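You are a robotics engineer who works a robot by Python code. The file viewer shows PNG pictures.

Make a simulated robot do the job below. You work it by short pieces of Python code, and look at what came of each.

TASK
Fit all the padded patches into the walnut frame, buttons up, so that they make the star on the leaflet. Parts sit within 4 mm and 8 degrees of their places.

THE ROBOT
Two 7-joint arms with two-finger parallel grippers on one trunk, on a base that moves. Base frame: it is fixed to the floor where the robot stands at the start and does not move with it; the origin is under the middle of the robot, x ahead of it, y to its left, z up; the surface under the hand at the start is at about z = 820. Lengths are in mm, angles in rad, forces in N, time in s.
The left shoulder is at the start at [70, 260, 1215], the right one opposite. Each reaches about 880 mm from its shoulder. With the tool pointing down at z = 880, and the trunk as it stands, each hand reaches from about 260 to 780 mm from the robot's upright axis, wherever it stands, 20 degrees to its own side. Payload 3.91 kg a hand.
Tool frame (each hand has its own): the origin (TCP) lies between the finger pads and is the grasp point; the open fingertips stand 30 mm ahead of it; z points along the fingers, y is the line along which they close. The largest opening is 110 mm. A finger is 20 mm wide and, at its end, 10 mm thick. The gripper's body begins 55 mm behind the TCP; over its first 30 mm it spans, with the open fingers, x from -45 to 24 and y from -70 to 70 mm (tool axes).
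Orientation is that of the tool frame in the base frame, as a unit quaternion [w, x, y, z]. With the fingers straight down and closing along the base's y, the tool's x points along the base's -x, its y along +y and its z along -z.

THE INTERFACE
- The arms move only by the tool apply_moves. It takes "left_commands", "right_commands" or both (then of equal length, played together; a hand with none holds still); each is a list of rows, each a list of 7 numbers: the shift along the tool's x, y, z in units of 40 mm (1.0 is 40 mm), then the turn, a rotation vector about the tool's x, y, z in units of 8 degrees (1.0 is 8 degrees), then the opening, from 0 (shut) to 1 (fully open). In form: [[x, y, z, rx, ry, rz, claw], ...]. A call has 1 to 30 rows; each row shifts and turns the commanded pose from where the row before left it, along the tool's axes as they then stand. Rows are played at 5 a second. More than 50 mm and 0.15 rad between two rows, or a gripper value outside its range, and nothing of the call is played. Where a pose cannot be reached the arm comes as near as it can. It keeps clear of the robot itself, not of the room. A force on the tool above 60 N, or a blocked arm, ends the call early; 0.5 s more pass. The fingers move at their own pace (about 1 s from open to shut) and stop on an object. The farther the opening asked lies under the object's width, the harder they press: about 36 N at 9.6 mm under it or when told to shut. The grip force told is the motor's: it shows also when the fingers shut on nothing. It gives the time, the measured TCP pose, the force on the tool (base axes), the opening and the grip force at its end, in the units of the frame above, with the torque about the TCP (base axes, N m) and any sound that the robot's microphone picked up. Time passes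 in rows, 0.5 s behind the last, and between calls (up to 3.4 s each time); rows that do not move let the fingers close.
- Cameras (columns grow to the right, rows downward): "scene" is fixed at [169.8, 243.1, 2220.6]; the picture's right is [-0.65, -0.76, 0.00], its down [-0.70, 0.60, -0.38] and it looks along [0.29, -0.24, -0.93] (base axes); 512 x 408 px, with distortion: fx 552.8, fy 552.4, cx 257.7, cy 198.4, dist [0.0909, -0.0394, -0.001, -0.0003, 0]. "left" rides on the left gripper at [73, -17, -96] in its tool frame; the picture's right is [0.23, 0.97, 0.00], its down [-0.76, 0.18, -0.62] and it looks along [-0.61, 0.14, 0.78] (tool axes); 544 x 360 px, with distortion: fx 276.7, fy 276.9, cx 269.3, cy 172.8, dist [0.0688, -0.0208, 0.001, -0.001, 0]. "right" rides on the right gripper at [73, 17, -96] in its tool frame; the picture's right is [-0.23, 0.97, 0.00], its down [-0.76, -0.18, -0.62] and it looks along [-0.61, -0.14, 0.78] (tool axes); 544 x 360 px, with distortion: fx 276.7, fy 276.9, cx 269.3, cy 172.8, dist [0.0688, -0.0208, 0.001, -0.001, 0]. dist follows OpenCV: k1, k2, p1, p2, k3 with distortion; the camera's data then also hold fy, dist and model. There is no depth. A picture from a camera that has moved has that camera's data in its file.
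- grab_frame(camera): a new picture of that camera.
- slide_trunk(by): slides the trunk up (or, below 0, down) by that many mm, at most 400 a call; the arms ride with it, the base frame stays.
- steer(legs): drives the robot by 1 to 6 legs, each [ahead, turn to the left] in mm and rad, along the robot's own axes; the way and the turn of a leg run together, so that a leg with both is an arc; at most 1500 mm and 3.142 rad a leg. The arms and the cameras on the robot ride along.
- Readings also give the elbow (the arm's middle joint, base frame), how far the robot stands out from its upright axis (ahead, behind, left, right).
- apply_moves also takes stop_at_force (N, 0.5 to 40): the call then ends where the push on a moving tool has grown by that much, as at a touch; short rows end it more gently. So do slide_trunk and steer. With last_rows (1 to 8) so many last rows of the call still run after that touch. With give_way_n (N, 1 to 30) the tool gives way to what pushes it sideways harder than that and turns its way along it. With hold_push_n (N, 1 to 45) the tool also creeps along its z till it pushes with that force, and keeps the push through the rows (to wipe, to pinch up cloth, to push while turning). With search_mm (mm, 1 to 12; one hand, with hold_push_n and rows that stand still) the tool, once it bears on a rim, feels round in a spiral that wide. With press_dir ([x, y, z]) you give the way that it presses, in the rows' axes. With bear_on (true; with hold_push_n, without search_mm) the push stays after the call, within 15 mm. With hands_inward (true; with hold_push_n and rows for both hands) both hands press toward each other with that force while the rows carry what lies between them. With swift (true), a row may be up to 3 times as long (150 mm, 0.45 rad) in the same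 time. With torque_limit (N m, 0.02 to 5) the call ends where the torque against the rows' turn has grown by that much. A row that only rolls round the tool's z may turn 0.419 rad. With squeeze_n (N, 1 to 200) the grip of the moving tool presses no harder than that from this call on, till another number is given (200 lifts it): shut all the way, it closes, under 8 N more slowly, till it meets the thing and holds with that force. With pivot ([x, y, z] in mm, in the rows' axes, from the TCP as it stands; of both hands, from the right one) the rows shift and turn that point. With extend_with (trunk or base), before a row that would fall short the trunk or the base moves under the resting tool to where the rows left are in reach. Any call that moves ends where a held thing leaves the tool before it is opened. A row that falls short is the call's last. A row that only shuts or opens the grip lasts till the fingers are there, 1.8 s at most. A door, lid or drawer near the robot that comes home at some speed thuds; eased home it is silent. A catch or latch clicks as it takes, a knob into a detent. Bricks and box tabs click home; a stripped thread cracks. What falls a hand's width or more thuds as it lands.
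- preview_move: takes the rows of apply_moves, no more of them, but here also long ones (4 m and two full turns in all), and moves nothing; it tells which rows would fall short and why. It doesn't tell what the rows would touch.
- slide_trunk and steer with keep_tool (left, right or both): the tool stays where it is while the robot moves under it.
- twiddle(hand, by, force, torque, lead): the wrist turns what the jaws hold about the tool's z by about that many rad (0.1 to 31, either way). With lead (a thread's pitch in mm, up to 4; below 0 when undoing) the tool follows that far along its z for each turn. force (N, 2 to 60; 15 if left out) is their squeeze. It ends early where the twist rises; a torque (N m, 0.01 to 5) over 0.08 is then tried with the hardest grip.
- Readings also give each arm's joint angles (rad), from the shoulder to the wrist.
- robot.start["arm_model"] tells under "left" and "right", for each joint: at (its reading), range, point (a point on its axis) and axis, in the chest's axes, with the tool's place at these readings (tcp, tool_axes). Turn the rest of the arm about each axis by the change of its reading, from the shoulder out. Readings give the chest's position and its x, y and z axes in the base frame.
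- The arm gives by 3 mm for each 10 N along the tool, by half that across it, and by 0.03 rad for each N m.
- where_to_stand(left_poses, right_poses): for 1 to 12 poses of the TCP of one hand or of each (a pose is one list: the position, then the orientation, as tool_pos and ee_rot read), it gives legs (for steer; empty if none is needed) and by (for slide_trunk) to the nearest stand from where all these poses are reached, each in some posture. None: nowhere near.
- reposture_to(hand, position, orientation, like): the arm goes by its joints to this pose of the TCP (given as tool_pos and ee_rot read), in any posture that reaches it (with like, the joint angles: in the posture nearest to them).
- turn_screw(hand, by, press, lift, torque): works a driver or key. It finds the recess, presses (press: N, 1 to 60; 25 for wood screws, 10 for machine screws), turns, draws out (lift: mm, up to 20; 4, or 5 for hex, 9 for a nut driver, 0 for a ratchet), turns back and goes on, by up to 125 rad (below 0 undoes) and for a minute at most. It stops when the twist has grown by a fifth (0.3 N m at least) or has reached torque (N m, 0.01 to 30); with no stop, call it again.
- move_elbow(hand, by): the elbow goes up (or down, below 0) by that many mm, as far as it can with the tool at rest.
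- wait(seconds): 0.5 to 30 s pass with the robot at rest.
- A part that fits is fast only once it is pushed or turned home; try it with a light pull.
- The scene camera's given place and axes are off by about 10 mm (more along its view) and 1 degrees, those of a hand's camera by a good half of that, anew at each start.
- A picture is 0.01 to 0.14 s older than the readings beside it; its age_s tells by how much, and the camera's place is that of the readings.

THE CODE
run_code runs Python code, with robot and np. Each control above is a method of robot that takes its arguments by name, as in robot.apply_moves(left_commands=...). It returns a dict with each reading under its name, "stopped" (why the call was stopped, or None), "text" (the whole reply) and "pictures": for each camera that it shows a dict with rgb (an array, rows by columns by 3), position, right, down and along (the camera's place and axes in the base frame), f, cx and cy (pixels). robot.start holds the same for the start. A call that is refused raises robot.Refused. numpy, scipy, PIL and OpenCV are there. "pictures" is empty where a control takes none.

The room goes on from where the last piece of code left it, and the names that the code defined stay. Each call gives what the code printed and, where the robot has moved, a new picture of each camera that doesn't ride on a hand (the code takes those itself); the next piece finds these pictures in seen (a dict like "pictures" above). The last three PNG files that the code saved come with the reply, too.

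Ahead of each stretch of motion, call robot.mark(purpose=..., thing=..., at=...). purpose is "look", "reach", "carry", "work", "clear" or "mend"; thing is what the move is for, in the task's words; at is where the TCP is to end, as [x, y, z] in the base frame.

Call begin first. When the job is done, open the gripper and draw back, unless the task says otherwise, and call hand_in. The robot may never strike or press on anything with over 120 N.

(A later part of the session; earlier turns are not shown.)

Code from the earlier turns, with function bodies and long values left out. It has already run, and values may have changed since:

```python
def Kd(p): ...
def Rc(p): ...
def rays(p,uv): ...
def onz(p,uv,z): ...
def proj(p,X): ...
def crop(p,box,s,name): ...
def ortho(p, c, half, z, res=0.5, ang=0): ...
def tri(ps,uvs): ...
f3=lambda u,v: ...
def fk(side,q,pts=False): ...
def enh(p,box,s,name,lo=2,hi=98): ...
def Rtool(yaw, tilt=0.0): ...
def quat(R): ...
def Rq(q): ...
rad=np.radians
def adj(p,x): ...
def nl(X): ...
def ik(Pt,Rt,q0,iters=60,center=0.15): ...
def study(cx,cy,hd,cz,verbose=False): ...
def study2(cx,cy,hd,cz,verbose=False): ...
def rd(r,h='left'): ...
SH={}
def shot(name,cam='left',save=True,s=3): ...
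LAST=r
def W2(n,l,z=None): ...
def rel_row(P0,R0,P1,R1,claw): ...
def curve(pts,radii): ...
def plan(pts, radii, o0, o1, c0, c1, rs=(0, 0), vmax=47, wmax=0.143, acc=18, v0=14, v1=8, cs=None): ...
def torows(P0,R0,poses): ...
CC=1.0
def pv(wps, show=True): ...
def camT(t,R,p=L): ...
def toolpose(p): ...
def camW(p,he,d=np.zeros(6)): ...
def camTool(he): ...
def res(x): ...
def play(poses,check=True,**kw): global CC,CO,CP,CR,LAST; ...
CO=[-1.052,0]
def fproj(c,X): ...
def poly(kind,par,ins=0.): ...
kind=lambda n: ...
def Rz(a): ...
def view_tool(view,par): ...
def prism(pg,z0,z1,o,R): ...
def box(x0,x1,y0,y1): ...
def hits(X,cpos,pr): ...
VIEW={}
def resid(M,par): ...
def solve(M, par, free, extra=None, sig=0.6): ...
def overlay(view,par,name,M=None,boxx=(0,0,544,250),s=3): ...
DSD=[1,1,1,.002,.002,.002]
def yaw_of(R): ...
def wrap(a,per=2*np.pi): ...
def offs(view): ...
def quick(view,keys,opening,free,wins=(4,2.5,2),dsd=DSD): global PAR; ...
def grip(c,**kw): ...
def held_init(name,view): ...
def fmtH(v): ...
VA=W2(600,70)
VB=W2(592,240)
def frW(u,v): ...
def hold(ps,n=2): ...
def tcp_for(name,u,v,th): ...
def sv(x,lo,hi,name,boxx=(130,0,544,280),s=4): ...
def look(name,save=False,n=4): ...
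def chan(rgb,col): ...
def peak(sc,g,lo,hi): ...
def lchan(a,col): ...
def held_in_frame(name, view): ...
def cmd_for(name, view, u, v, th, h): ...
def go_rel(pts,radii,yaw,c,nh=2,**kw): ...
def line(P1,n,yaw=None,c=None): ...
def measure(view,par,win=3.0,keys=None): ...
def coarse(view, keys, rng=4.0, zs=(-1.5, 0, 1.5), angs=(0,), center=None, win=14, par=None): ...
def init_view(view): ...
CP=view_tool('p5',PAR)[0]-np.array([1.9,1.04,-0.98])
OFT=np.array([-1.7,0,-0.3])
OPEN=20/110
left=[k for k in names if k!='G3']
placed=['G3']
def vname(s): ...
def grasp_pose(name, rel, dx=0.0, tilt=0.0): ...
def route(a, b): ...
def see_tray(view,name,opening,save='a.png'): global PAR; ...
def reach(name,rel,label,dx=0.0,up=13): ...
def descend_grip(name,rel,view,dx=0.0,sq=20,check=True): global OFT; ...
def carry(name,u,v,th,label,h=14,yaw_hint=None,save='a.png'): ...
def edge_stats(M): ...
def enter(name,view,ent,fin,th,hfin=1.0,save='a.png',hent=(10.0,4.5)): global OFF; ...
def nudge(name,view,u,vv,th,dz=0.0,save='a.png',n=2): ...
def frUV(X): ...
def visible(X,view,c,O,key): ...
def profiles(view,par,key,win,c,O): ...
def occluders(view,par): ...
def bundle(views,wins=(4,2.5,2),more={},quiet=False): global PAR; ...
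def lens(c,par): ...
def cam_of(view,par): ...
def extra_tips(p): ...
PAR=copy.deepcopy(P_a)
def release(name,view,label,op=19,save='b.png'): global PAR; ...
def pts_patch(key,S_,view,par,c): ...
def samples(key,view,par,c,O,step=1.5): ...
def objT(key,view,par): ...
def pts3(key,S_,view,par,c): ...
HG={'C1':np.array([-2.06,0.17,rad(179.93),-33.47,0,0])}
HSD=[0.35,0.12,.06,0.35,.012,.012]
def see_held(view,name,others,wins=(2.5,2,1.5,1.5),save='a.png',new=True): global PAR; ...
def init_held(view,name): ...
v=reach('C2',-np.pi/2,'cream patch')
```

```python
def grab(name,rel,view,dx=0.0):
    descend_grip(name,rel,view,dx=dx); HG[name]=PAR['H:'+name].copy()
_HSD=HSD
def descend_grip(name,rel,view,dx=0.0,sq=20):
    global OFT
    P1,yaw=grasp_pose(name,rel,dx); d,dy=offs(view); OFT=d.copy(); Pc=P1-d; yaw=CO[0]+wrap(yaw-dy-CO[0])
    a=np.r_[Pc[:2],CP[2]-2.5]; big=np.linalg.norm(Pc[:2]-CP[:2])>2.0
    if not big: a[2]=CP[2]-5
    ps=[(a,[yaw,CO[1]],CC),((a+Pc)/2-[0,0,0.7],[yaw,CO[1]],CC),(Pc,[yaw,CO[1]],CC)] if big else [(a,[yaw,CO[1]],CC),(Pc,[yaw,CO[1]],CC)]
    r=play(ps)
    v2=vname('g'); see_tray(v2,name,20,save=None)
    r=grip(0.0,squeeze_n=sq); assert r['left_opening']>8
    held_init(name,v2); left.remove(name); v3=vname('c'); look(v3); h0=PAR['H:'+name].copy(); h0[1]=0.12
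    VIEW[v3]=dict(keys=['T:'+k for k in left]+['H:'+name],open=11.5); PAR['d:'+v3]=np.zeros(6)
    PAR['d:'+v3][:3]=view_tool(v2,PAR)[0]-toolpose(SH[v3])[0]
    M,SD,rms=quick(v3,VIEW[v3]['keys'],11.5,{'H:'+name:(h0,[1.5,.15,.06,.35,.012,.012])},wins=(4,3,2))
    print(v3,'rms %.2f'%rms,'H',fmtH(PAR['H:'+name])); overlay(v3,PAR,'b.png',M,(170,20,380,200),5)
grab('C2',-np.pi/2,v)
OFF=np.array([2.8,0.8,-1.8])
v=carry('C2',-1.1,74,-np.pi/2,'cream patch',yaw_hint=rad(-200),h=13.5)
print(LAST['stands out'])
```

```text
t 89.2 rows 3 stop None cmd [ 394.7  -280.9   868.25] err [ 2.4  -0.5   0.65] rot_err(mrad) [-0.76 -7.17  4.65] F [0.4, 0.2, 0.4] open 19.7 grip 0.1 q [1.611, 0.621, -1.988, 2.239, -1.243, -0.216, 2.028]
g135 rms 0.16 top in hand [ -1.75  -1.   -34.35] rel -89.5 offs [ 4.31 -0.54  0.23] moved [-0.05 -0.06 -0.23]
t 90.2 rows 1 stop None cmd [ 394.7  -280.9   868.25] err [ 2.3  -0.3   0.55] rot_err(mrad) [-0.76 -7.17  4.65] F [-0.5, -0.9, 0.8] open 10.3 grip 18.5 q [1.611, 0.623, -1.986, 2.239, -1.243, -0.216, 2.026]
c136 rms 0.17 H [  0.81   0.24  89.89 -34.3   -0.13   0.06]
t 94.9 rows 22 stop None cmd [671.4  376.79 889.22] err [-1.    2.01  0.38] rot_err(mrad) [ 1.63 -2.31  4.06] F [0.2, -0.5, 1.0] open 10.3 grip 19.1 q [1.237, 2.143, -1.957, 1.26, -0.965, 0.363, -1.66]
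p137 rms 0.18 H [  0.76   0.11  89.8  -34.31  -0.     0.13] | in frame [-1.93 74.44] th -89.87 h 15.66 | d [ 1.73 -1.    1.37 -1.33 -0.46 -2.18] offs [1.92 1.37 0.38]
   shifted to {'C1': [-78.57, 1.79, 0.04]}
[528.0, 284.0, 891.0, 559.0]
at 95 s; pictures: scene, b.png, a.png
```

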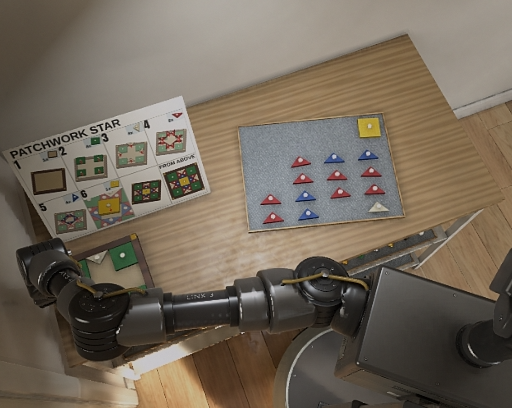

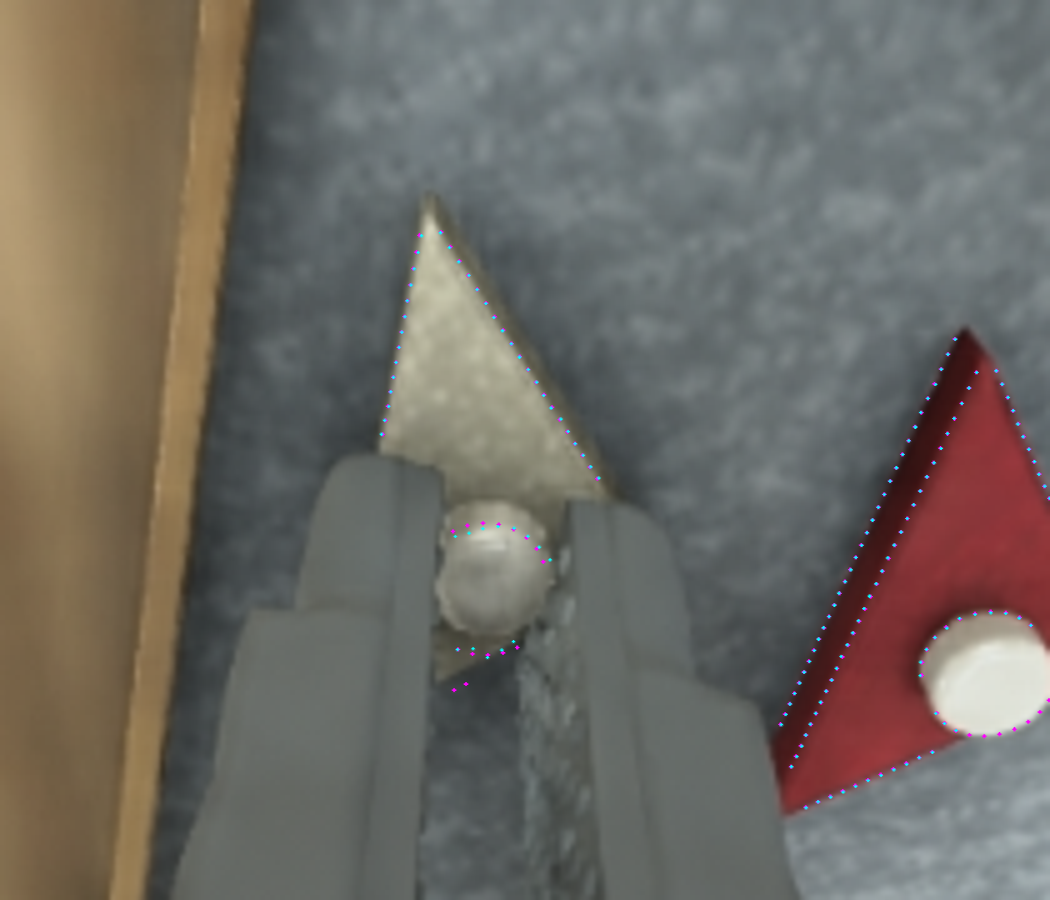

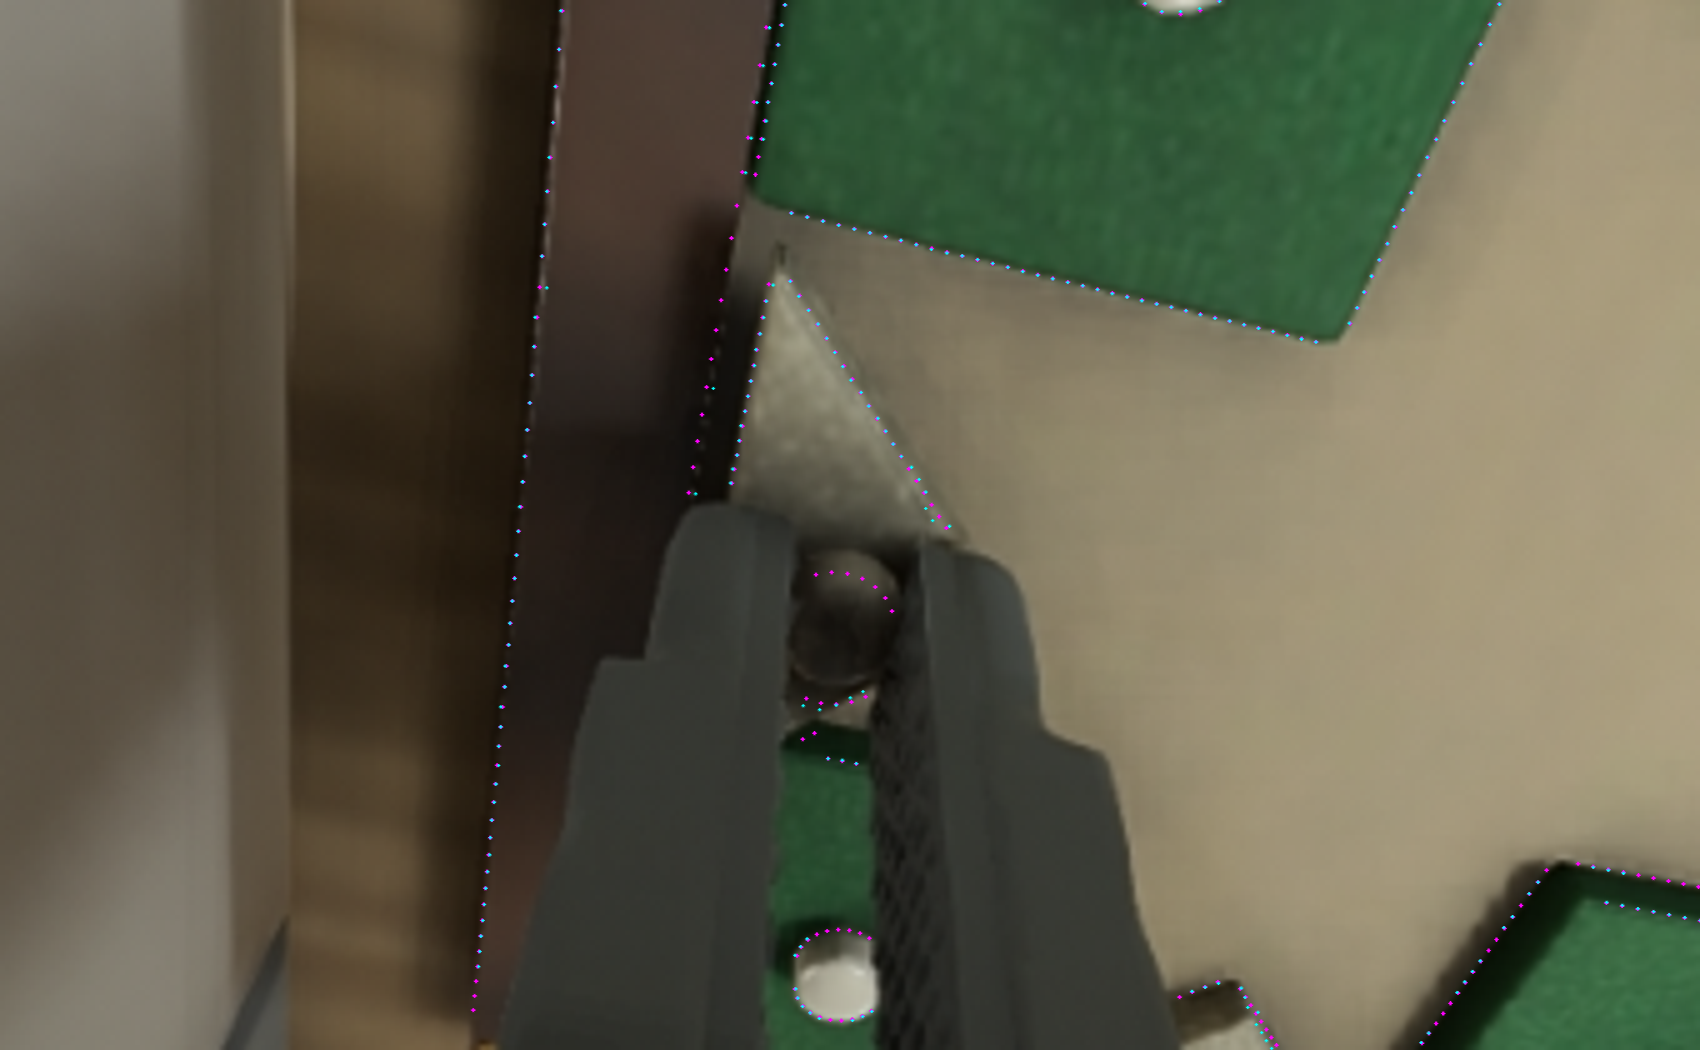

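```python
_samples3=samples
def samples(key,view,par,c,O,step=1.5):
    S_=_samples3(key,view,par,c,O,step)
    if key[2:3]=='C' and key!='cap' and len(S_):
        for e in range(3):
            m1=(S_[:,0]==1)&(S_[:,1]==e); m2=(S_[:,0]==2)&(S_[:,1]==e)
            if m1.any():
                a=S_[m1].copy(); b=a.copy(); b[:,0]=2
                w=np.linalg.norm(fproj(c,pts3(key,a,view,par,c)[0])-fproj(c,pts3(key,b,view,par,c)[0]),axis=1).mean()
                X,T=pts3(key,a,view,par,c); uv=fproj(c,X); tv=fproj(c,X+T)-uv; tv/=np.linalg.norm(tv,axis=1)[:,None]
                dd=fproj(c,pts3(key,b,view,par,c)[0])-uv; w=np.abs(dd[:,0]*tv[:,1]-dd[:,1]*tv[:,0]).mean()
                if w<4.0:
                    S_=S_[~m1]
                    if not m2.any() and w>1.2 and key[0]!='F': S_=np.r_[S_,b[visible(pts3(key,b,view,par,c)[0],view,c,O,key)]]
    return S_
held_init('C2','g135'); h0=PAR['H:C2'].copy(); h0[1]=0.12; PAR['H:C2']=h0.copy()
M,SD,rms=quick('c136',VIEW['c136']['keys'],11.5,{'H:C2':(h0,[.5,.15,.06,.35,.012,.012])},wins=(2.5,2,2)); print(rms,fmtH(PAR['H:C2'])); HG['C2']=PAR['H:C2'].copy()
overlay('c136',PAR,'b.png',M,(220,40,340,170),7)
PAR['F:C1']=np.array([-78.3,1.3,0]); init_held(v,'C2'); M=see_held(v,'C2',placed,new=False)
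```

```text
0.16062988703513878 [ -1.5    0.12  90.04 -34.24   0.02   0.19]
p137 rms 0.15 H [ -1.63   0.17  90.32 -34.17  -0.13   0.11] | in frame [ 0.4 74.4] th -89.36 h 15.76 | d [ 1.68 -0.95  1.31 -1.71 -0.48 -2.36] offs [1.87 1.42 0.32]
   shifted to {'G0': [57.94, 59.96, -0.2]}
at 95 s; pictures: b.png, a.png
```

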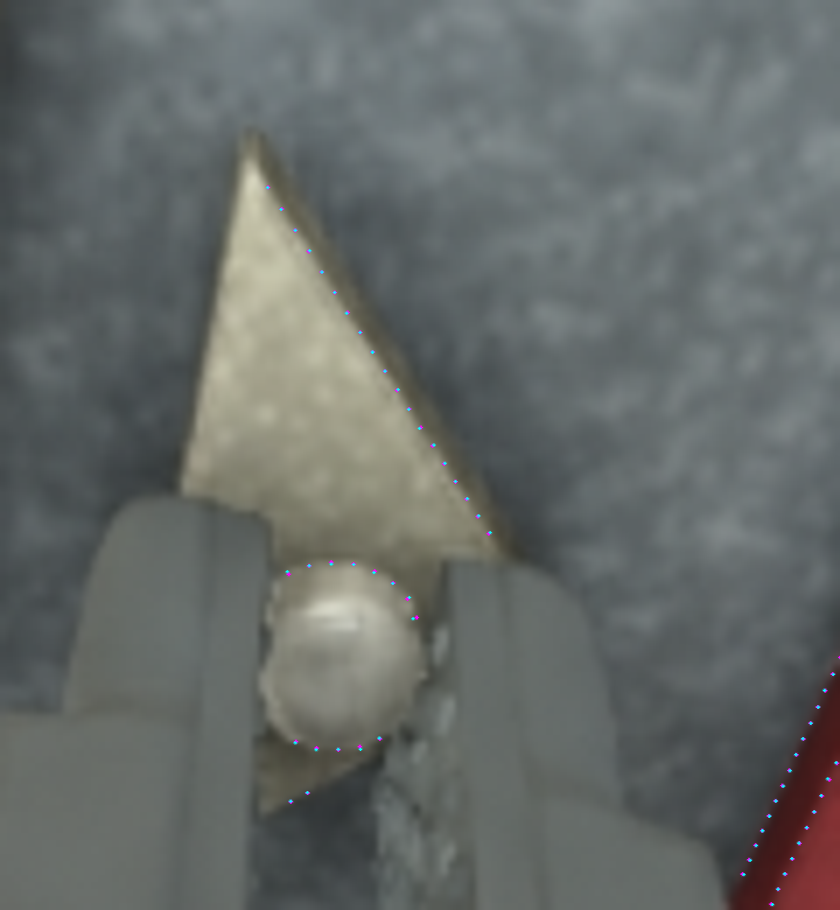

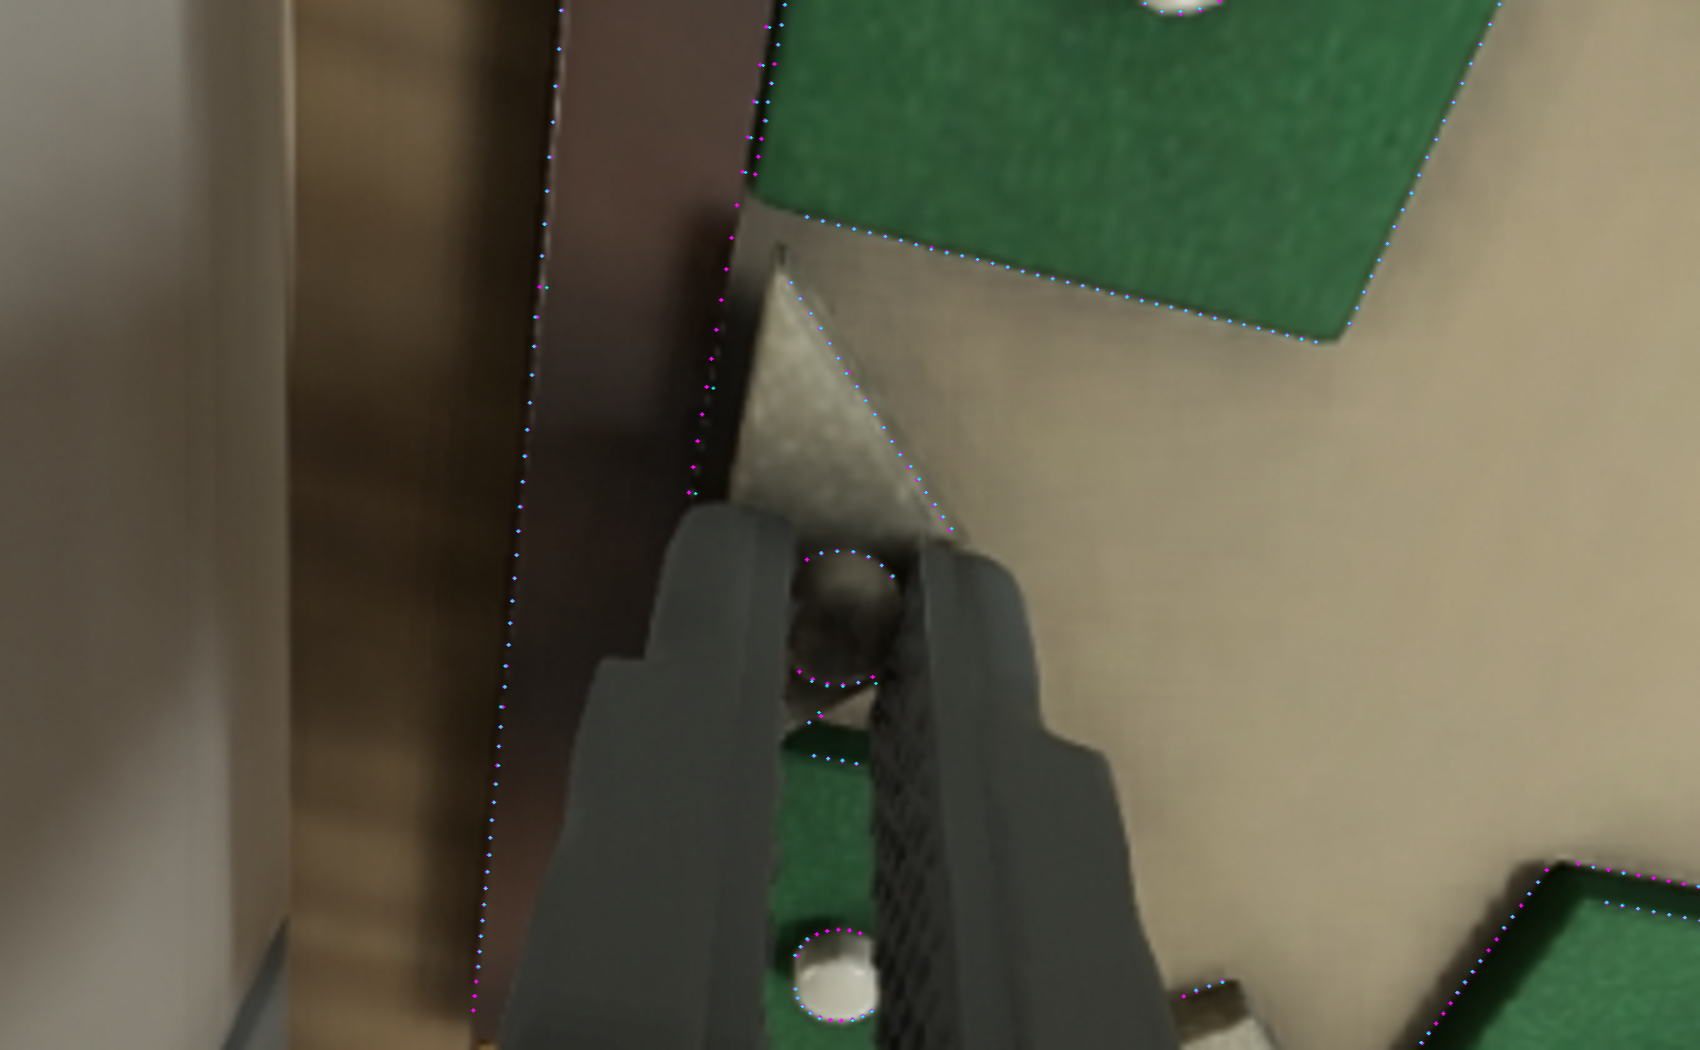

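```python
def samples(key,view,par,c,O,step=1.5):
    S_=_samples3(key,view,par,c,O,step)
    if key[2:3]=='C' and key!='cap' and len(S_):
        for e in range(3):
            m1=(S_[:,0]==1)&(S_[:,1]==e); m2=(S_[:,0]==2)&(S_[:,1]==e)
            if m1.any():
                a=S_[m1].copy(); b=a.copy(); b[:,0]=2
                X,T=pts3(key,a,view,par,c); uv=fproj(c,X); tv=fproj(c,X+T)-uv; tv/=np.linalg.norm(tv,axis=1)[:,None]
                dd=fproj(c,pts3(key,b,view,par,c)[0])-uv; w=np.abs(dd[:,0]*tv[:,1]-dd[:,1]*tv[:,0]).mean()
                if w<4.0:
                    S_=S_[~m1]
                    if w<=1.2: b[:,0]=0
                    if not m2.any() and key[0]!='F': S_=np.r_[S_,b[visible(pts3(key,b,view,par,c)[0],view,c,O,key)]]
    return S_
M=see_held(v,'C2',placed,new=False,save=None)
uv,t0,h0,_=held_in_frame('C2',v)
v=nudge('C2',v,-1.25,75.2,-np.pi/2,dz=11.3-h0,n=2)
```

```text
p137 rms 0.16 H [ -1.69   0.11  90.41 -34.12  -0.12   0.05] | in frame [ 0.39 74.46] th -89.26 h 15.82 | d [ 1.6  -0.92  1.32 -1.8  -0.77 -2.17] offs [1.79 1.45 0.33]
t 95.6 rows 3 stop None cmd [670.11 378.06 884.69] err [0.09 1.54 0.81] rot_err(mrad) [ 1.26 -4.29  8.73] F [-0.1, -0.1, -0.8] open 10.3 grip 19.1 q [1.246, 2.14, -1.977, 1.255, -0.953, 0.363, -1.669]
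   torque [0.04, -0.02, -0.01]
n138 rms 0.17 H [ -1.68   0.09  90.31 -34.22  -0.12   0.21] | in frame [-0.52 74.91] th -89.91 h 10.77 | d [ 0.56 -0.2   0.52 -0.8  -0.62  0.56] offs [ 2.39  0.9  -0.09]
at 96 s; pictures: scene, a.png
```

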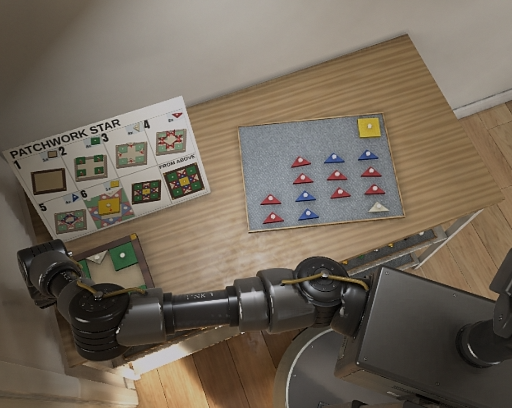

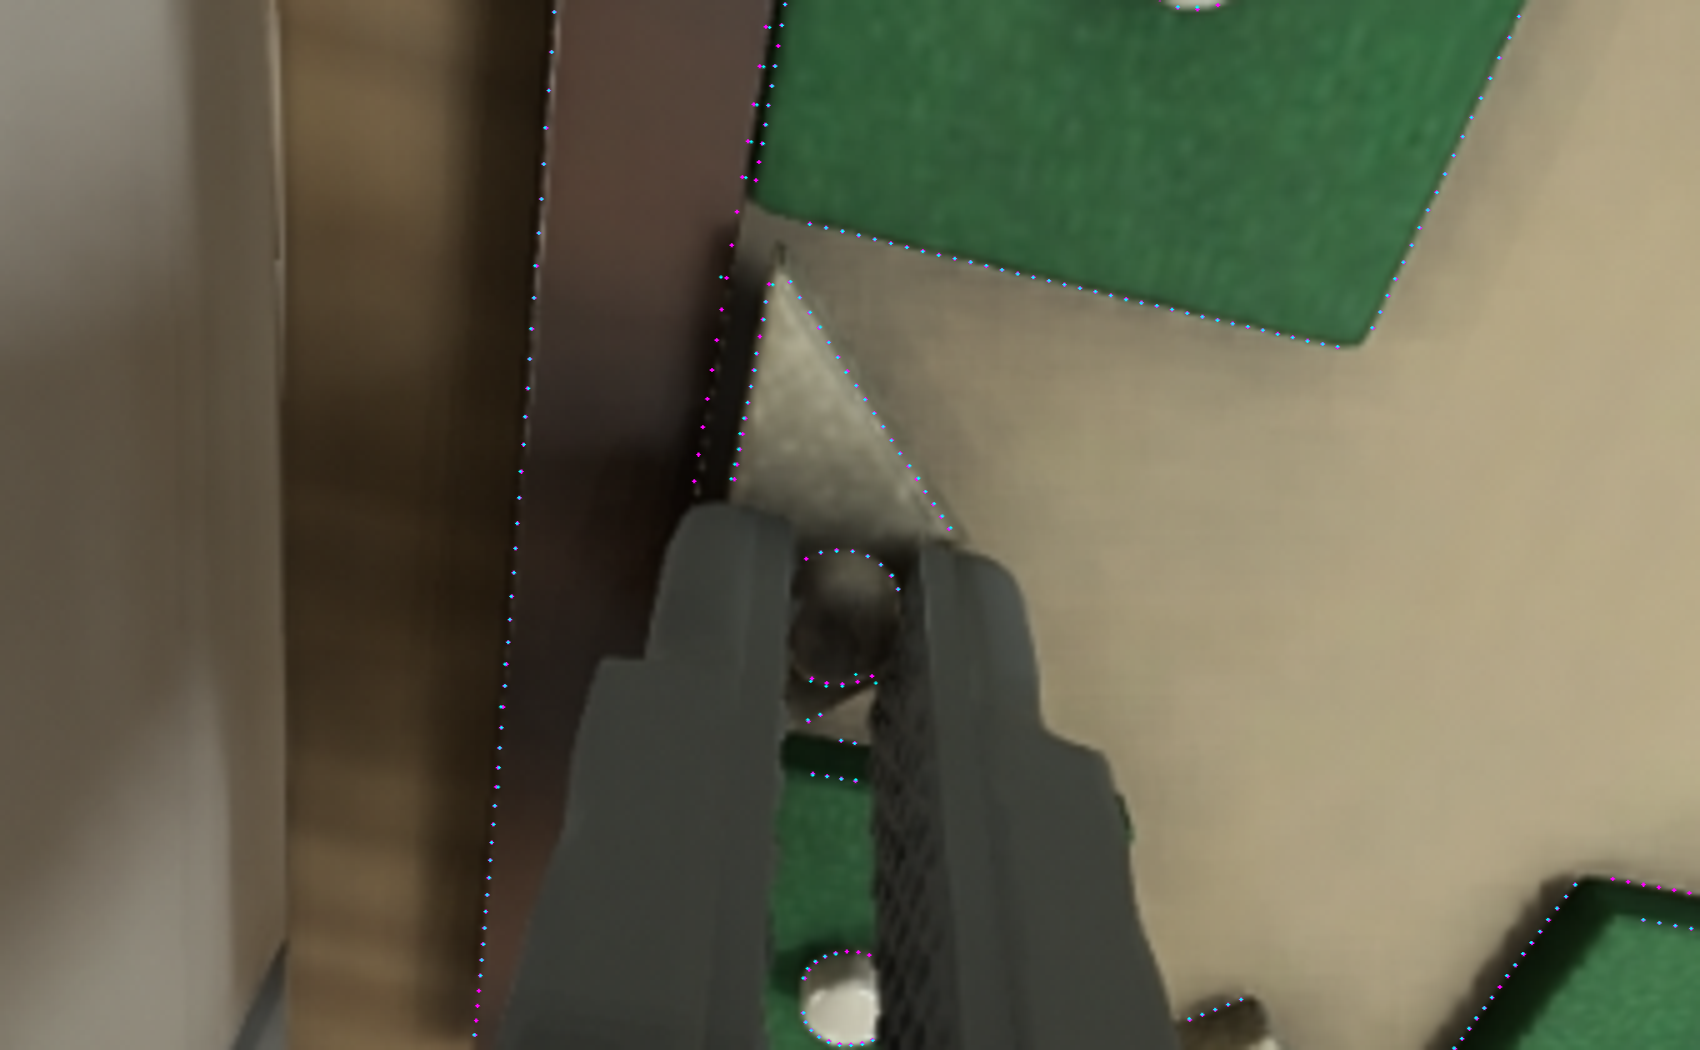

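```python
print(v,VA,VB,OFT,OPEN)
robot.mark(purpose='carry',thing='cream patch',at=[float(x) for x in np.r_[frW(-1.25,78.1),CP[2]-10]])
v=enter('C2',v,(-1.3,75.5),(-1.25,78.1),-np.pi/2,hfin=0.3,hent=(9.8,4.5))
```

```text
n138 [ 590.1  -129.15] [637.88  34.19] [ 4.71  1.53 -0.73] 0.18181818181818182
t 97.0 rows 6 stop None cmd [670.49 381.31 874.22] err [ 0.61  2.79 -0.22] rot_err(mrad) [-1.06 -5.91  0.06] F [-0.2, -0.7, 1.5] open 10.3 grip 19.2 q [1.271, 2.124, -2.025, 1.229, -0.927, 0.37, -1.681]
   torque [-0.04, -0.03, 0.01]
e139 rms 0.21 H [ -1.54   0.17  90.15 -34.34  -0.19   0.23] | in frame [-1.23 77.65] th -90.48 h 0.03 | d [ 2.69 -0.6   0.31 -1.37 -1.1  -0.17] offs [ 2.41  0.55 -0.25]
at 97 s; pictures: scene, a.png
```

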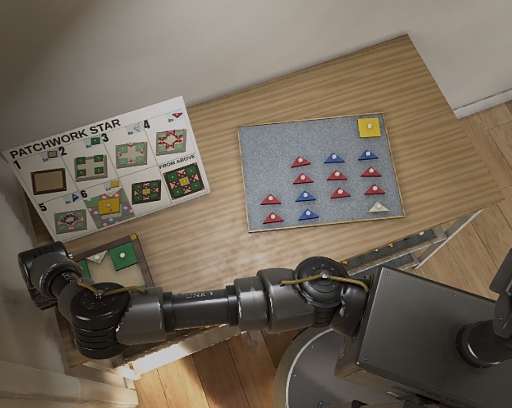

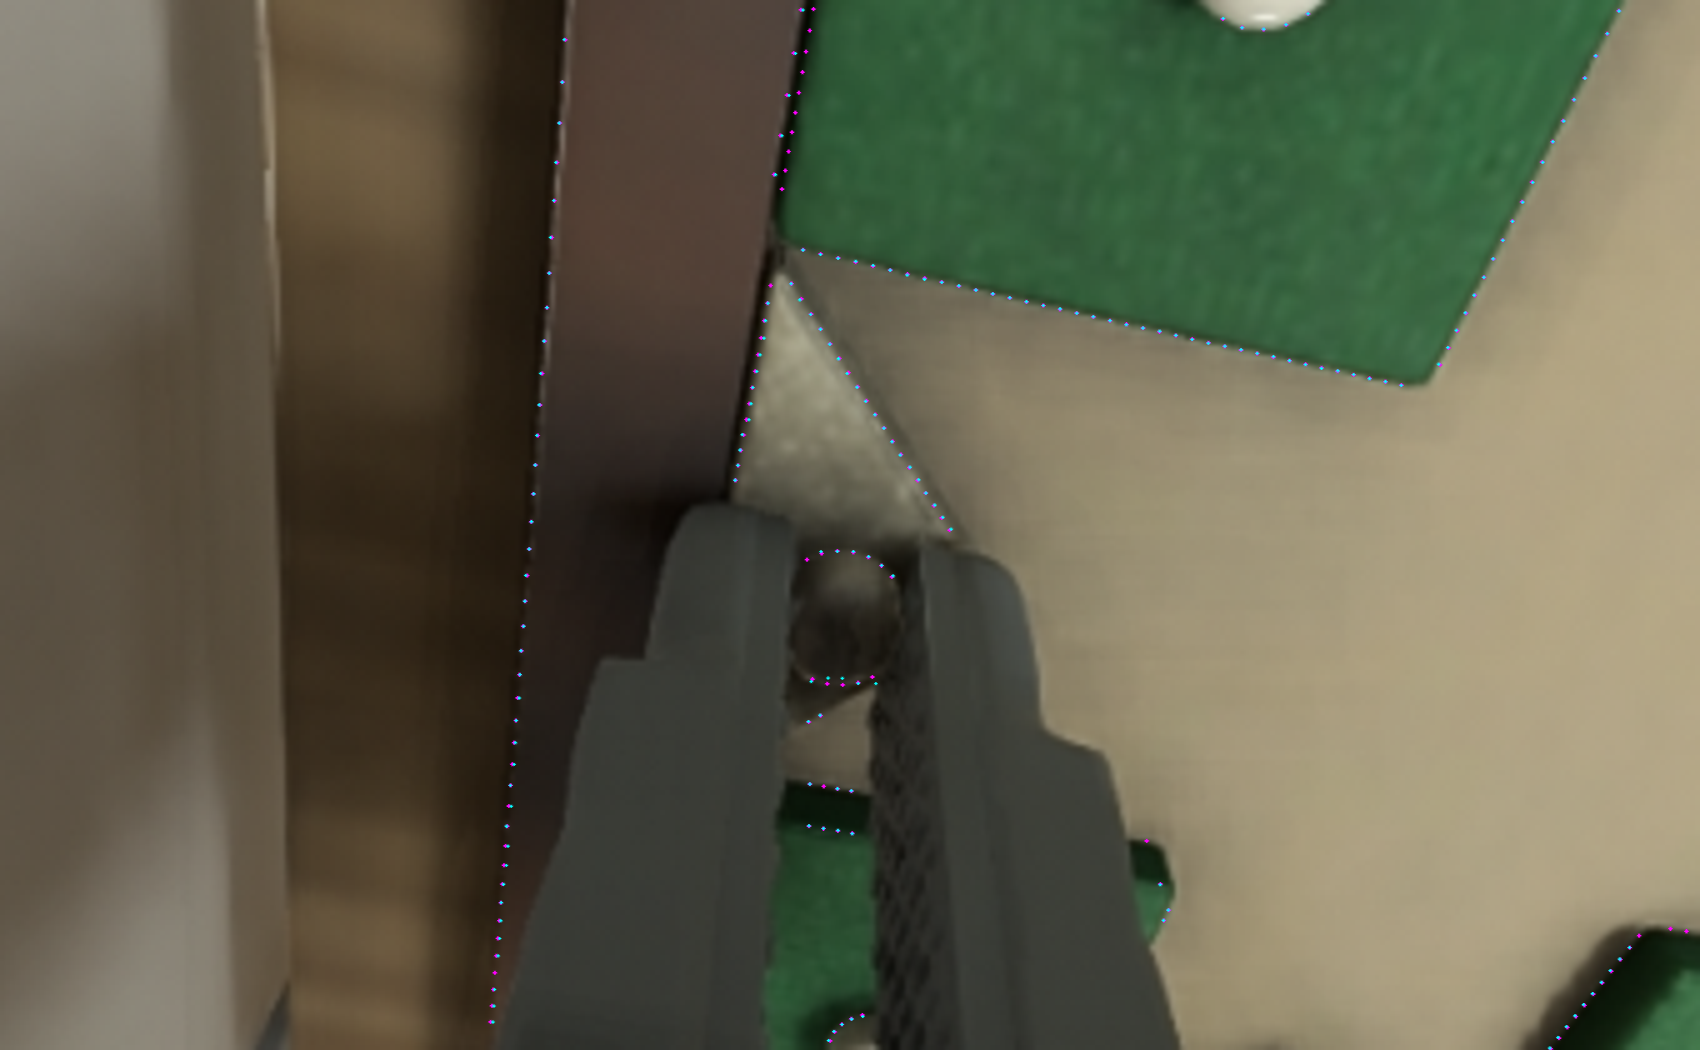

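```python
OFF=offs(v)[0]
v=release('C2',v,'cream patch')
v=reach('C3',rad(-180),'cream patch')
```

```text
t 97.7 rows 1 stop None cmd [670.49 381.31 874.22] err [ 0.71  2.99 -0.52] rot_err(mrad) [-1.06 -5.91  0.06] F [-0.2, 0.1, 0.2] open 19.5 grip 0.0 q [1.271, 2.124, -2.025, 1.23, -0.929, 0.368, -1.681]
r140 rms 0.21 top in hand z -33.92 {'G3': [-60.43, -60.31, -0.0], 'G2': [59.3, -60.48, 0.23], 'G1': [-60.82, 60.46, 0.25], 'G0': [57.95, 59.99, -0.38], 'C0': [78.16, -0.13, -179.73], 'C2': [-1.38, 77.82, -91.46]}
t 102.5 rows 23 stop None cmd [ 339.81 -357.67  881.25] err [2.49 0.17 0.35] rot_err(mrad) [ 0.01 -6.32 10.04] F [-0.8, 1.2, -0.3] open 19.5 grip 0.0 q [1.635, 0.375, -1.946, 2.047, -1.234, -0.106, 0.496]
h141 rms 0.15 top in hand [  1.65  -3.11 -45.48] rel -179.3 offs [ 1.51  0.2  -1.65] moved [-0.11  0.21 -0.07]
at 103 s; pictures: scene, b.png, a.png
```

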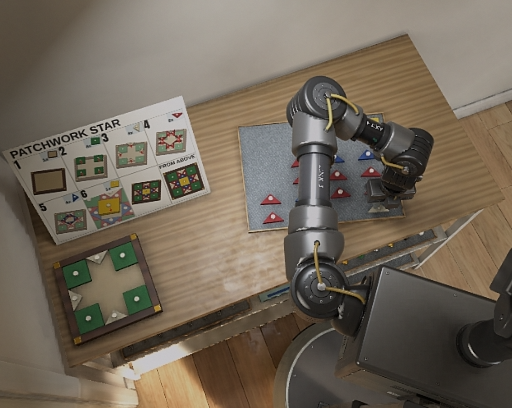

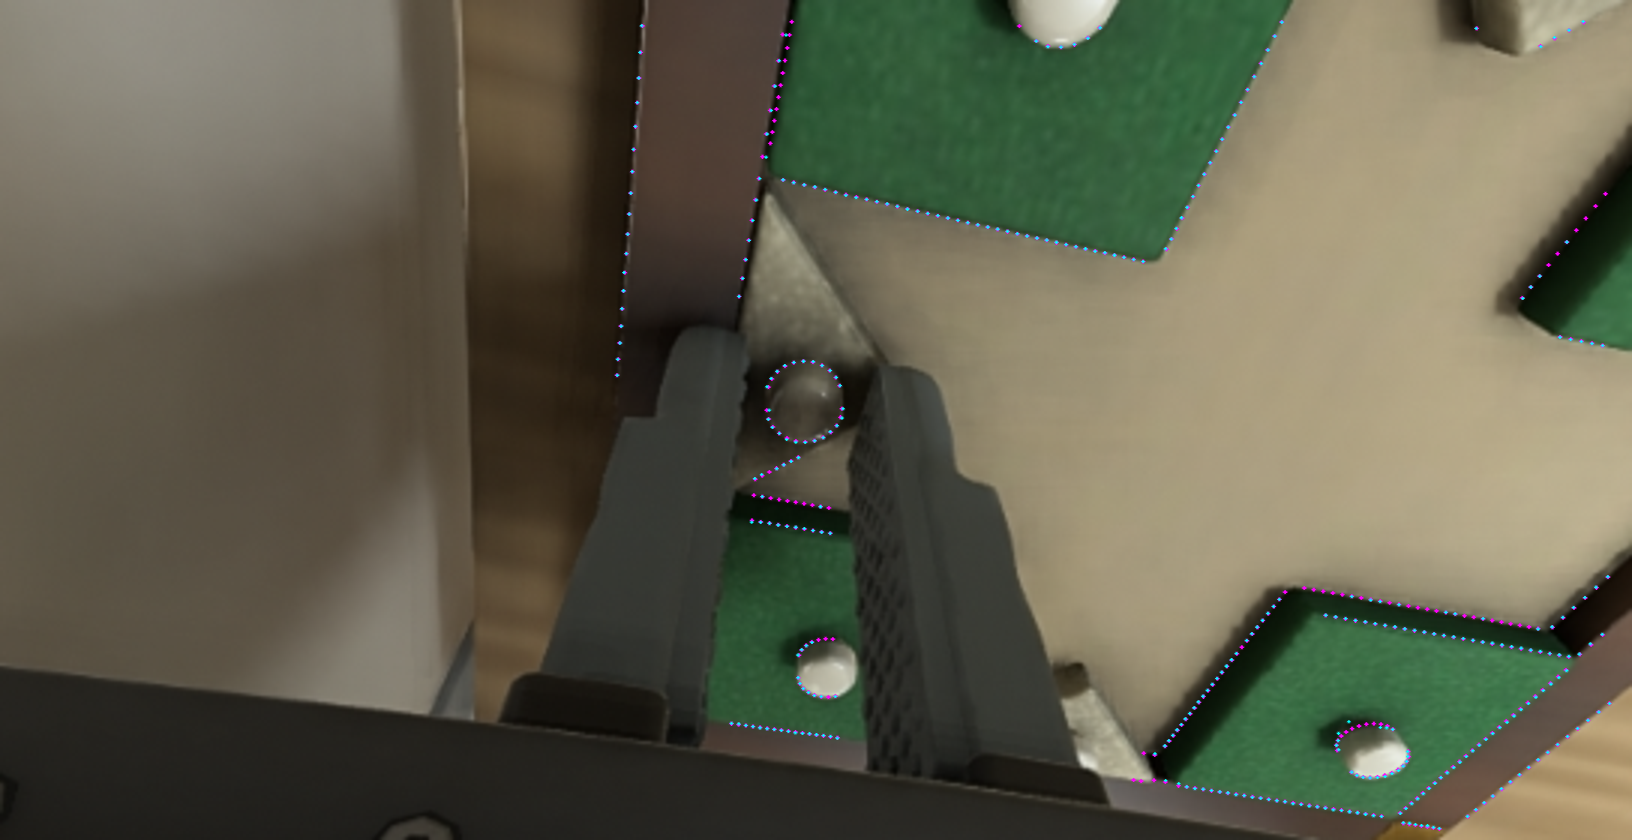

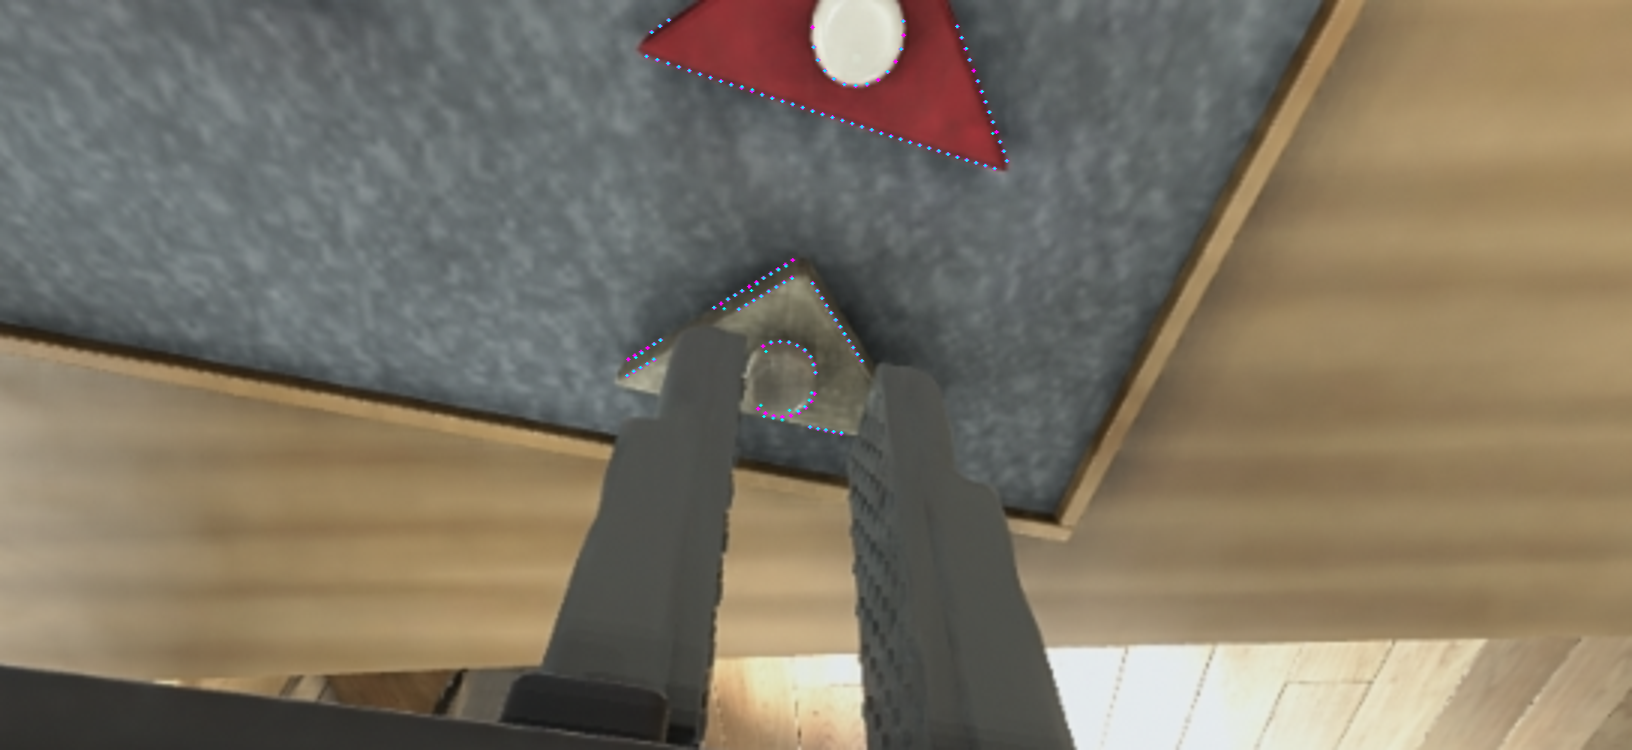

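```python
grab('C3',rad(-180),v)
```

```text
t 103.5 rows 3 stop None cmd [ 340.51 -354.13  869.18] err [ 2.09  1.53 -0.58] rot_err(mrad) [ 0.61 -4.43  3.27] F [-0.3, -0.3, -0.3] open 19.5 grip 0.0 q [1.611, 0.38, -1.958, 2.047, -1.225, -0.136, 0.469]
g142 rms 0.15 top in hand [ -0.21   0.97 -33.92] rel 179.8 offs [ 1.87  1.08 -1.13] moved [ 0.13  0.08 -0.21]
t 104.4 rows 1 stop None cmd [ 340.51 -354.13  869.18] err [ 2.09  1.23 -0.58] rot_err(mrad) [ 2.51 -5.07  3.27] F [-0.4, 0.5, 0.3] open 10.5 grip 19.6 q [1.611, 0.379, -1.958, 2.046, -1.225, -0.134, 0.468]
c143 rms 0.15 H [  -0.09    0.15 -179.67  -34.11    0.46   -0.37]
at 104 s; pictures: scene, b.png
```

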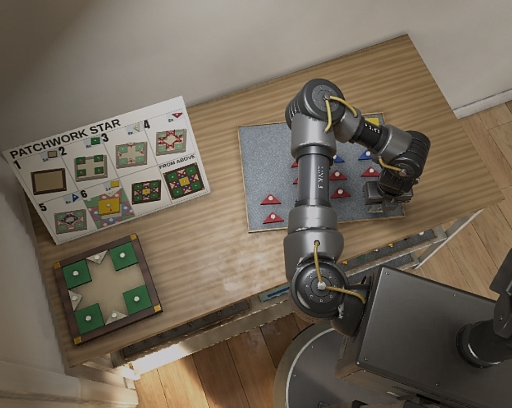

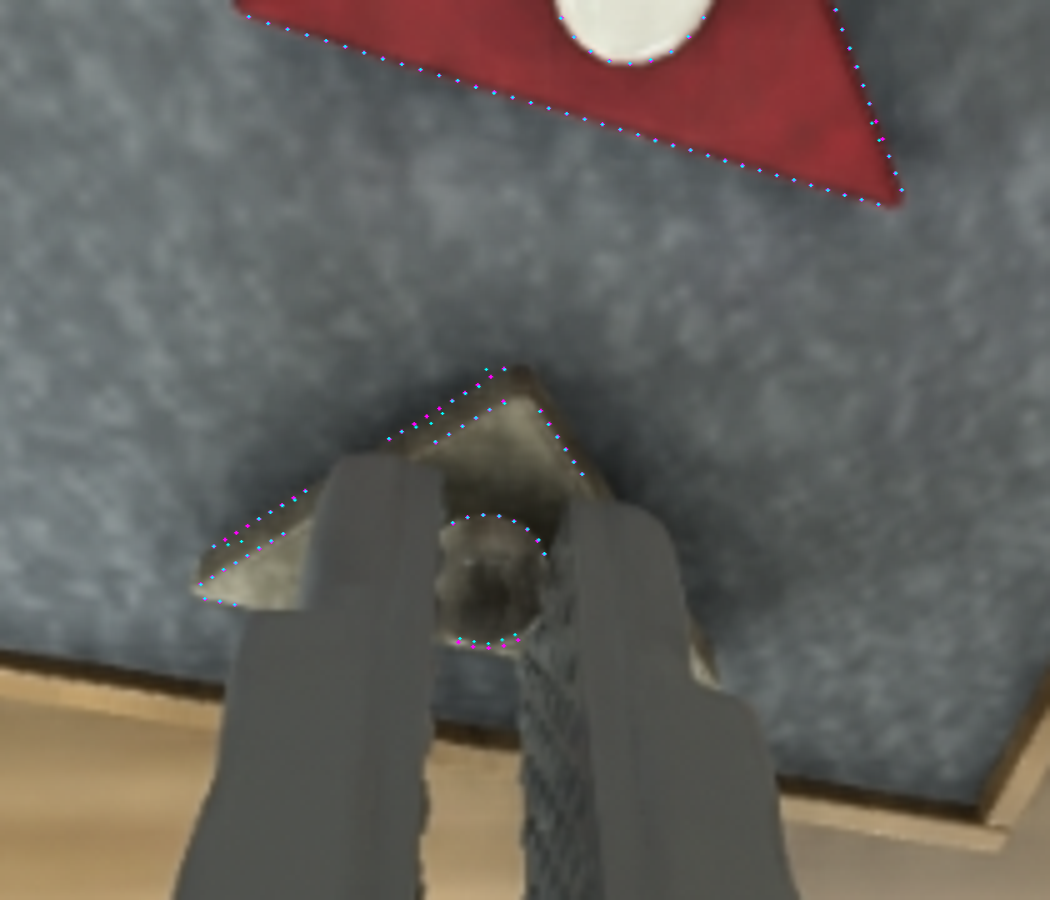

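```python
v=carry('C3',-0.5,-75.0,np.pi/2,'cream patch',h=14,yaw_hint=rad(-110))
```

```text
t 108.7 rows 21 stop None cmd [621.15 236.55 887.97] err [-1.25  4.45 -0.77] rot_err(mrad) [ 3.44 -4.92 -0.67] F [0.3, -0.2, 0.8] open 10.5 grip 19.7 q [1.281, 2.21, -1.817, 1.855, -1.061, 0.028, 0.339]
p144 rms 0.21 H [  -0.04    0.2  -179.4   -34.24    0.24   -0.23] | in frame [ -3.16 -72.94] th 90.48 h 11.98 | d [ 0.81  0.48 -0.53 -0.89 -1.07 -0.69] offs [ 0.38  3.29 -2.14]
   shifted to {'C0': [78.01, 0.09, -179.68]}
at 109 s; pictures: scene, a.png
```

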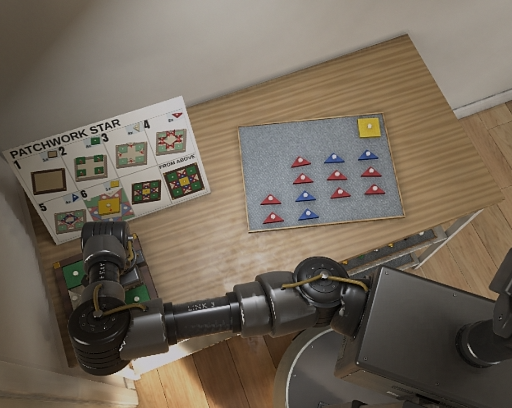

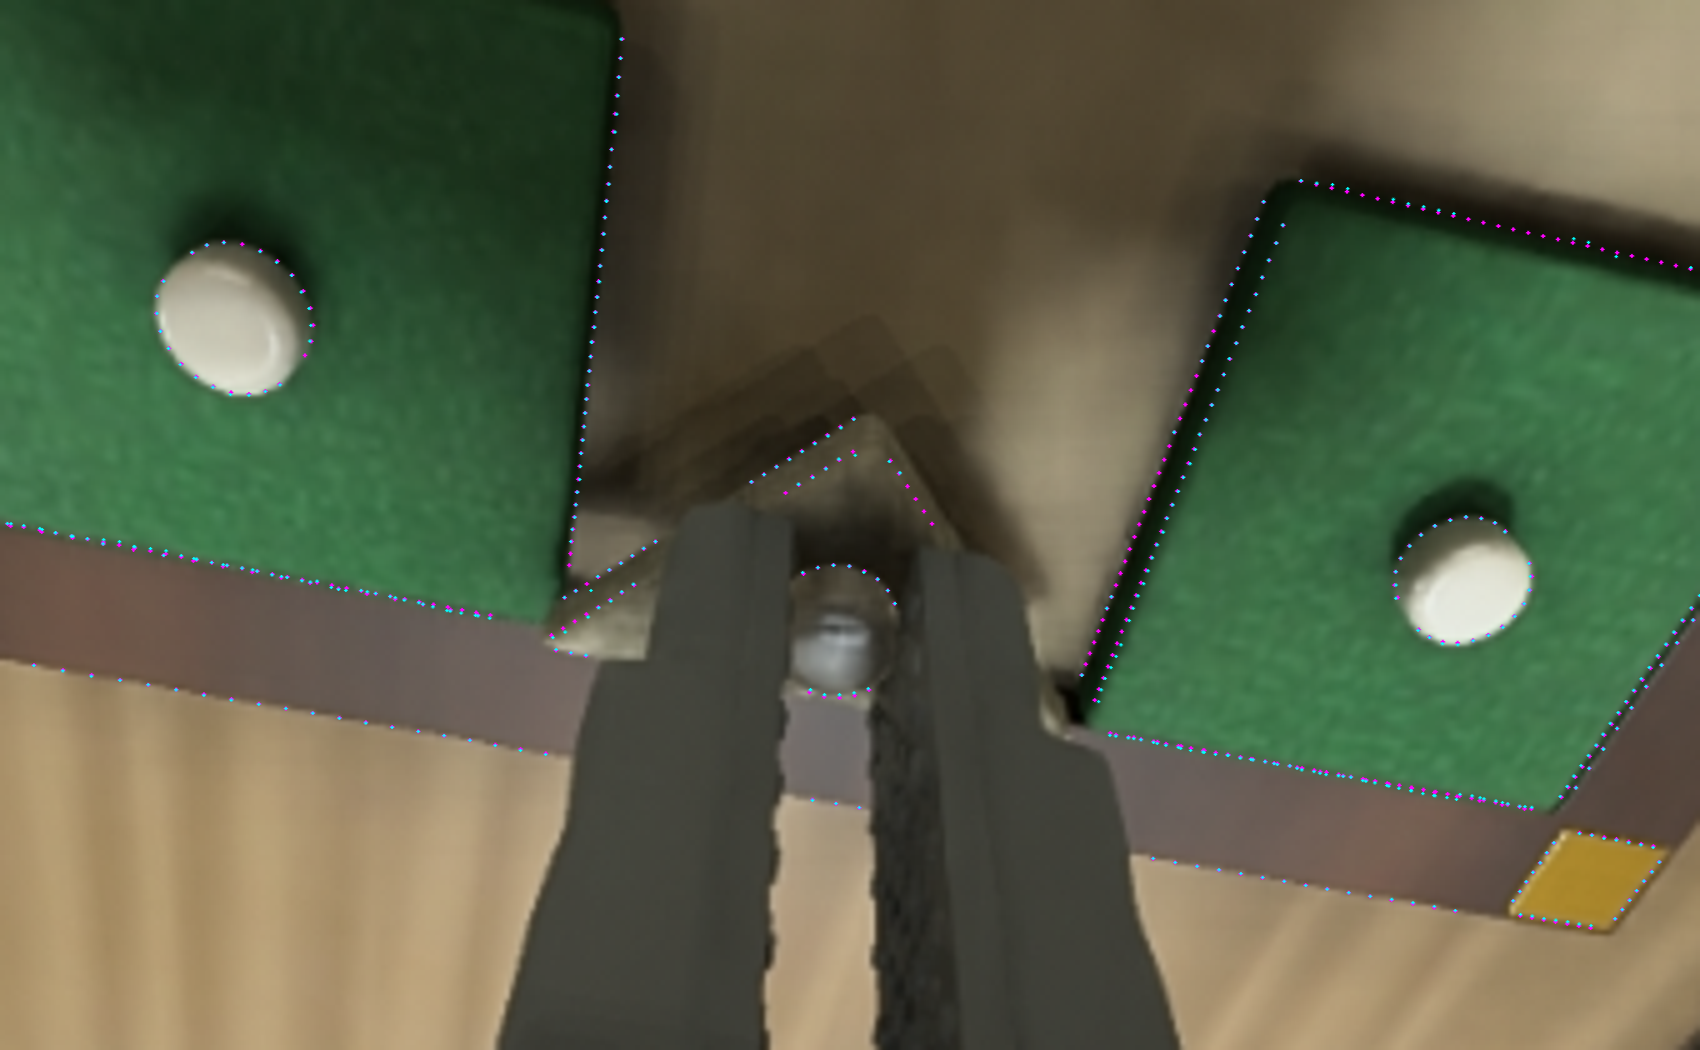

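```python
v=nudge('C3',v,-0.9,-74.8,np.pi/2,dz=-1.5)
```

```text
t 109.7 rows 3 stop None cmd [622.65 234.05 886.47] err [-0.45  3.55 -0.07] rot_err(mrad) [-2.78  0.5   7.68] F [0.3, -0.1, -0.6] open 10.5 grip 19.2 q [1.283, 2.199, -1.82, 1.847, -1.061, 0.037, 0.339]
   torque [-0.04, 0.0, -0.02]
n145 rms 0.23 H [  -0.05    0.2  -179.45  -34.23    0.18   -0.19] | in frame [ -0.29 -75.27] th 90.32 h 10.79 | d [ 1.94  1.84 -0.07  2.32 -4.32  0.78] offs [ 0.87  2.74 -1.84]
at 110 s; pictures: scene, a.png
```

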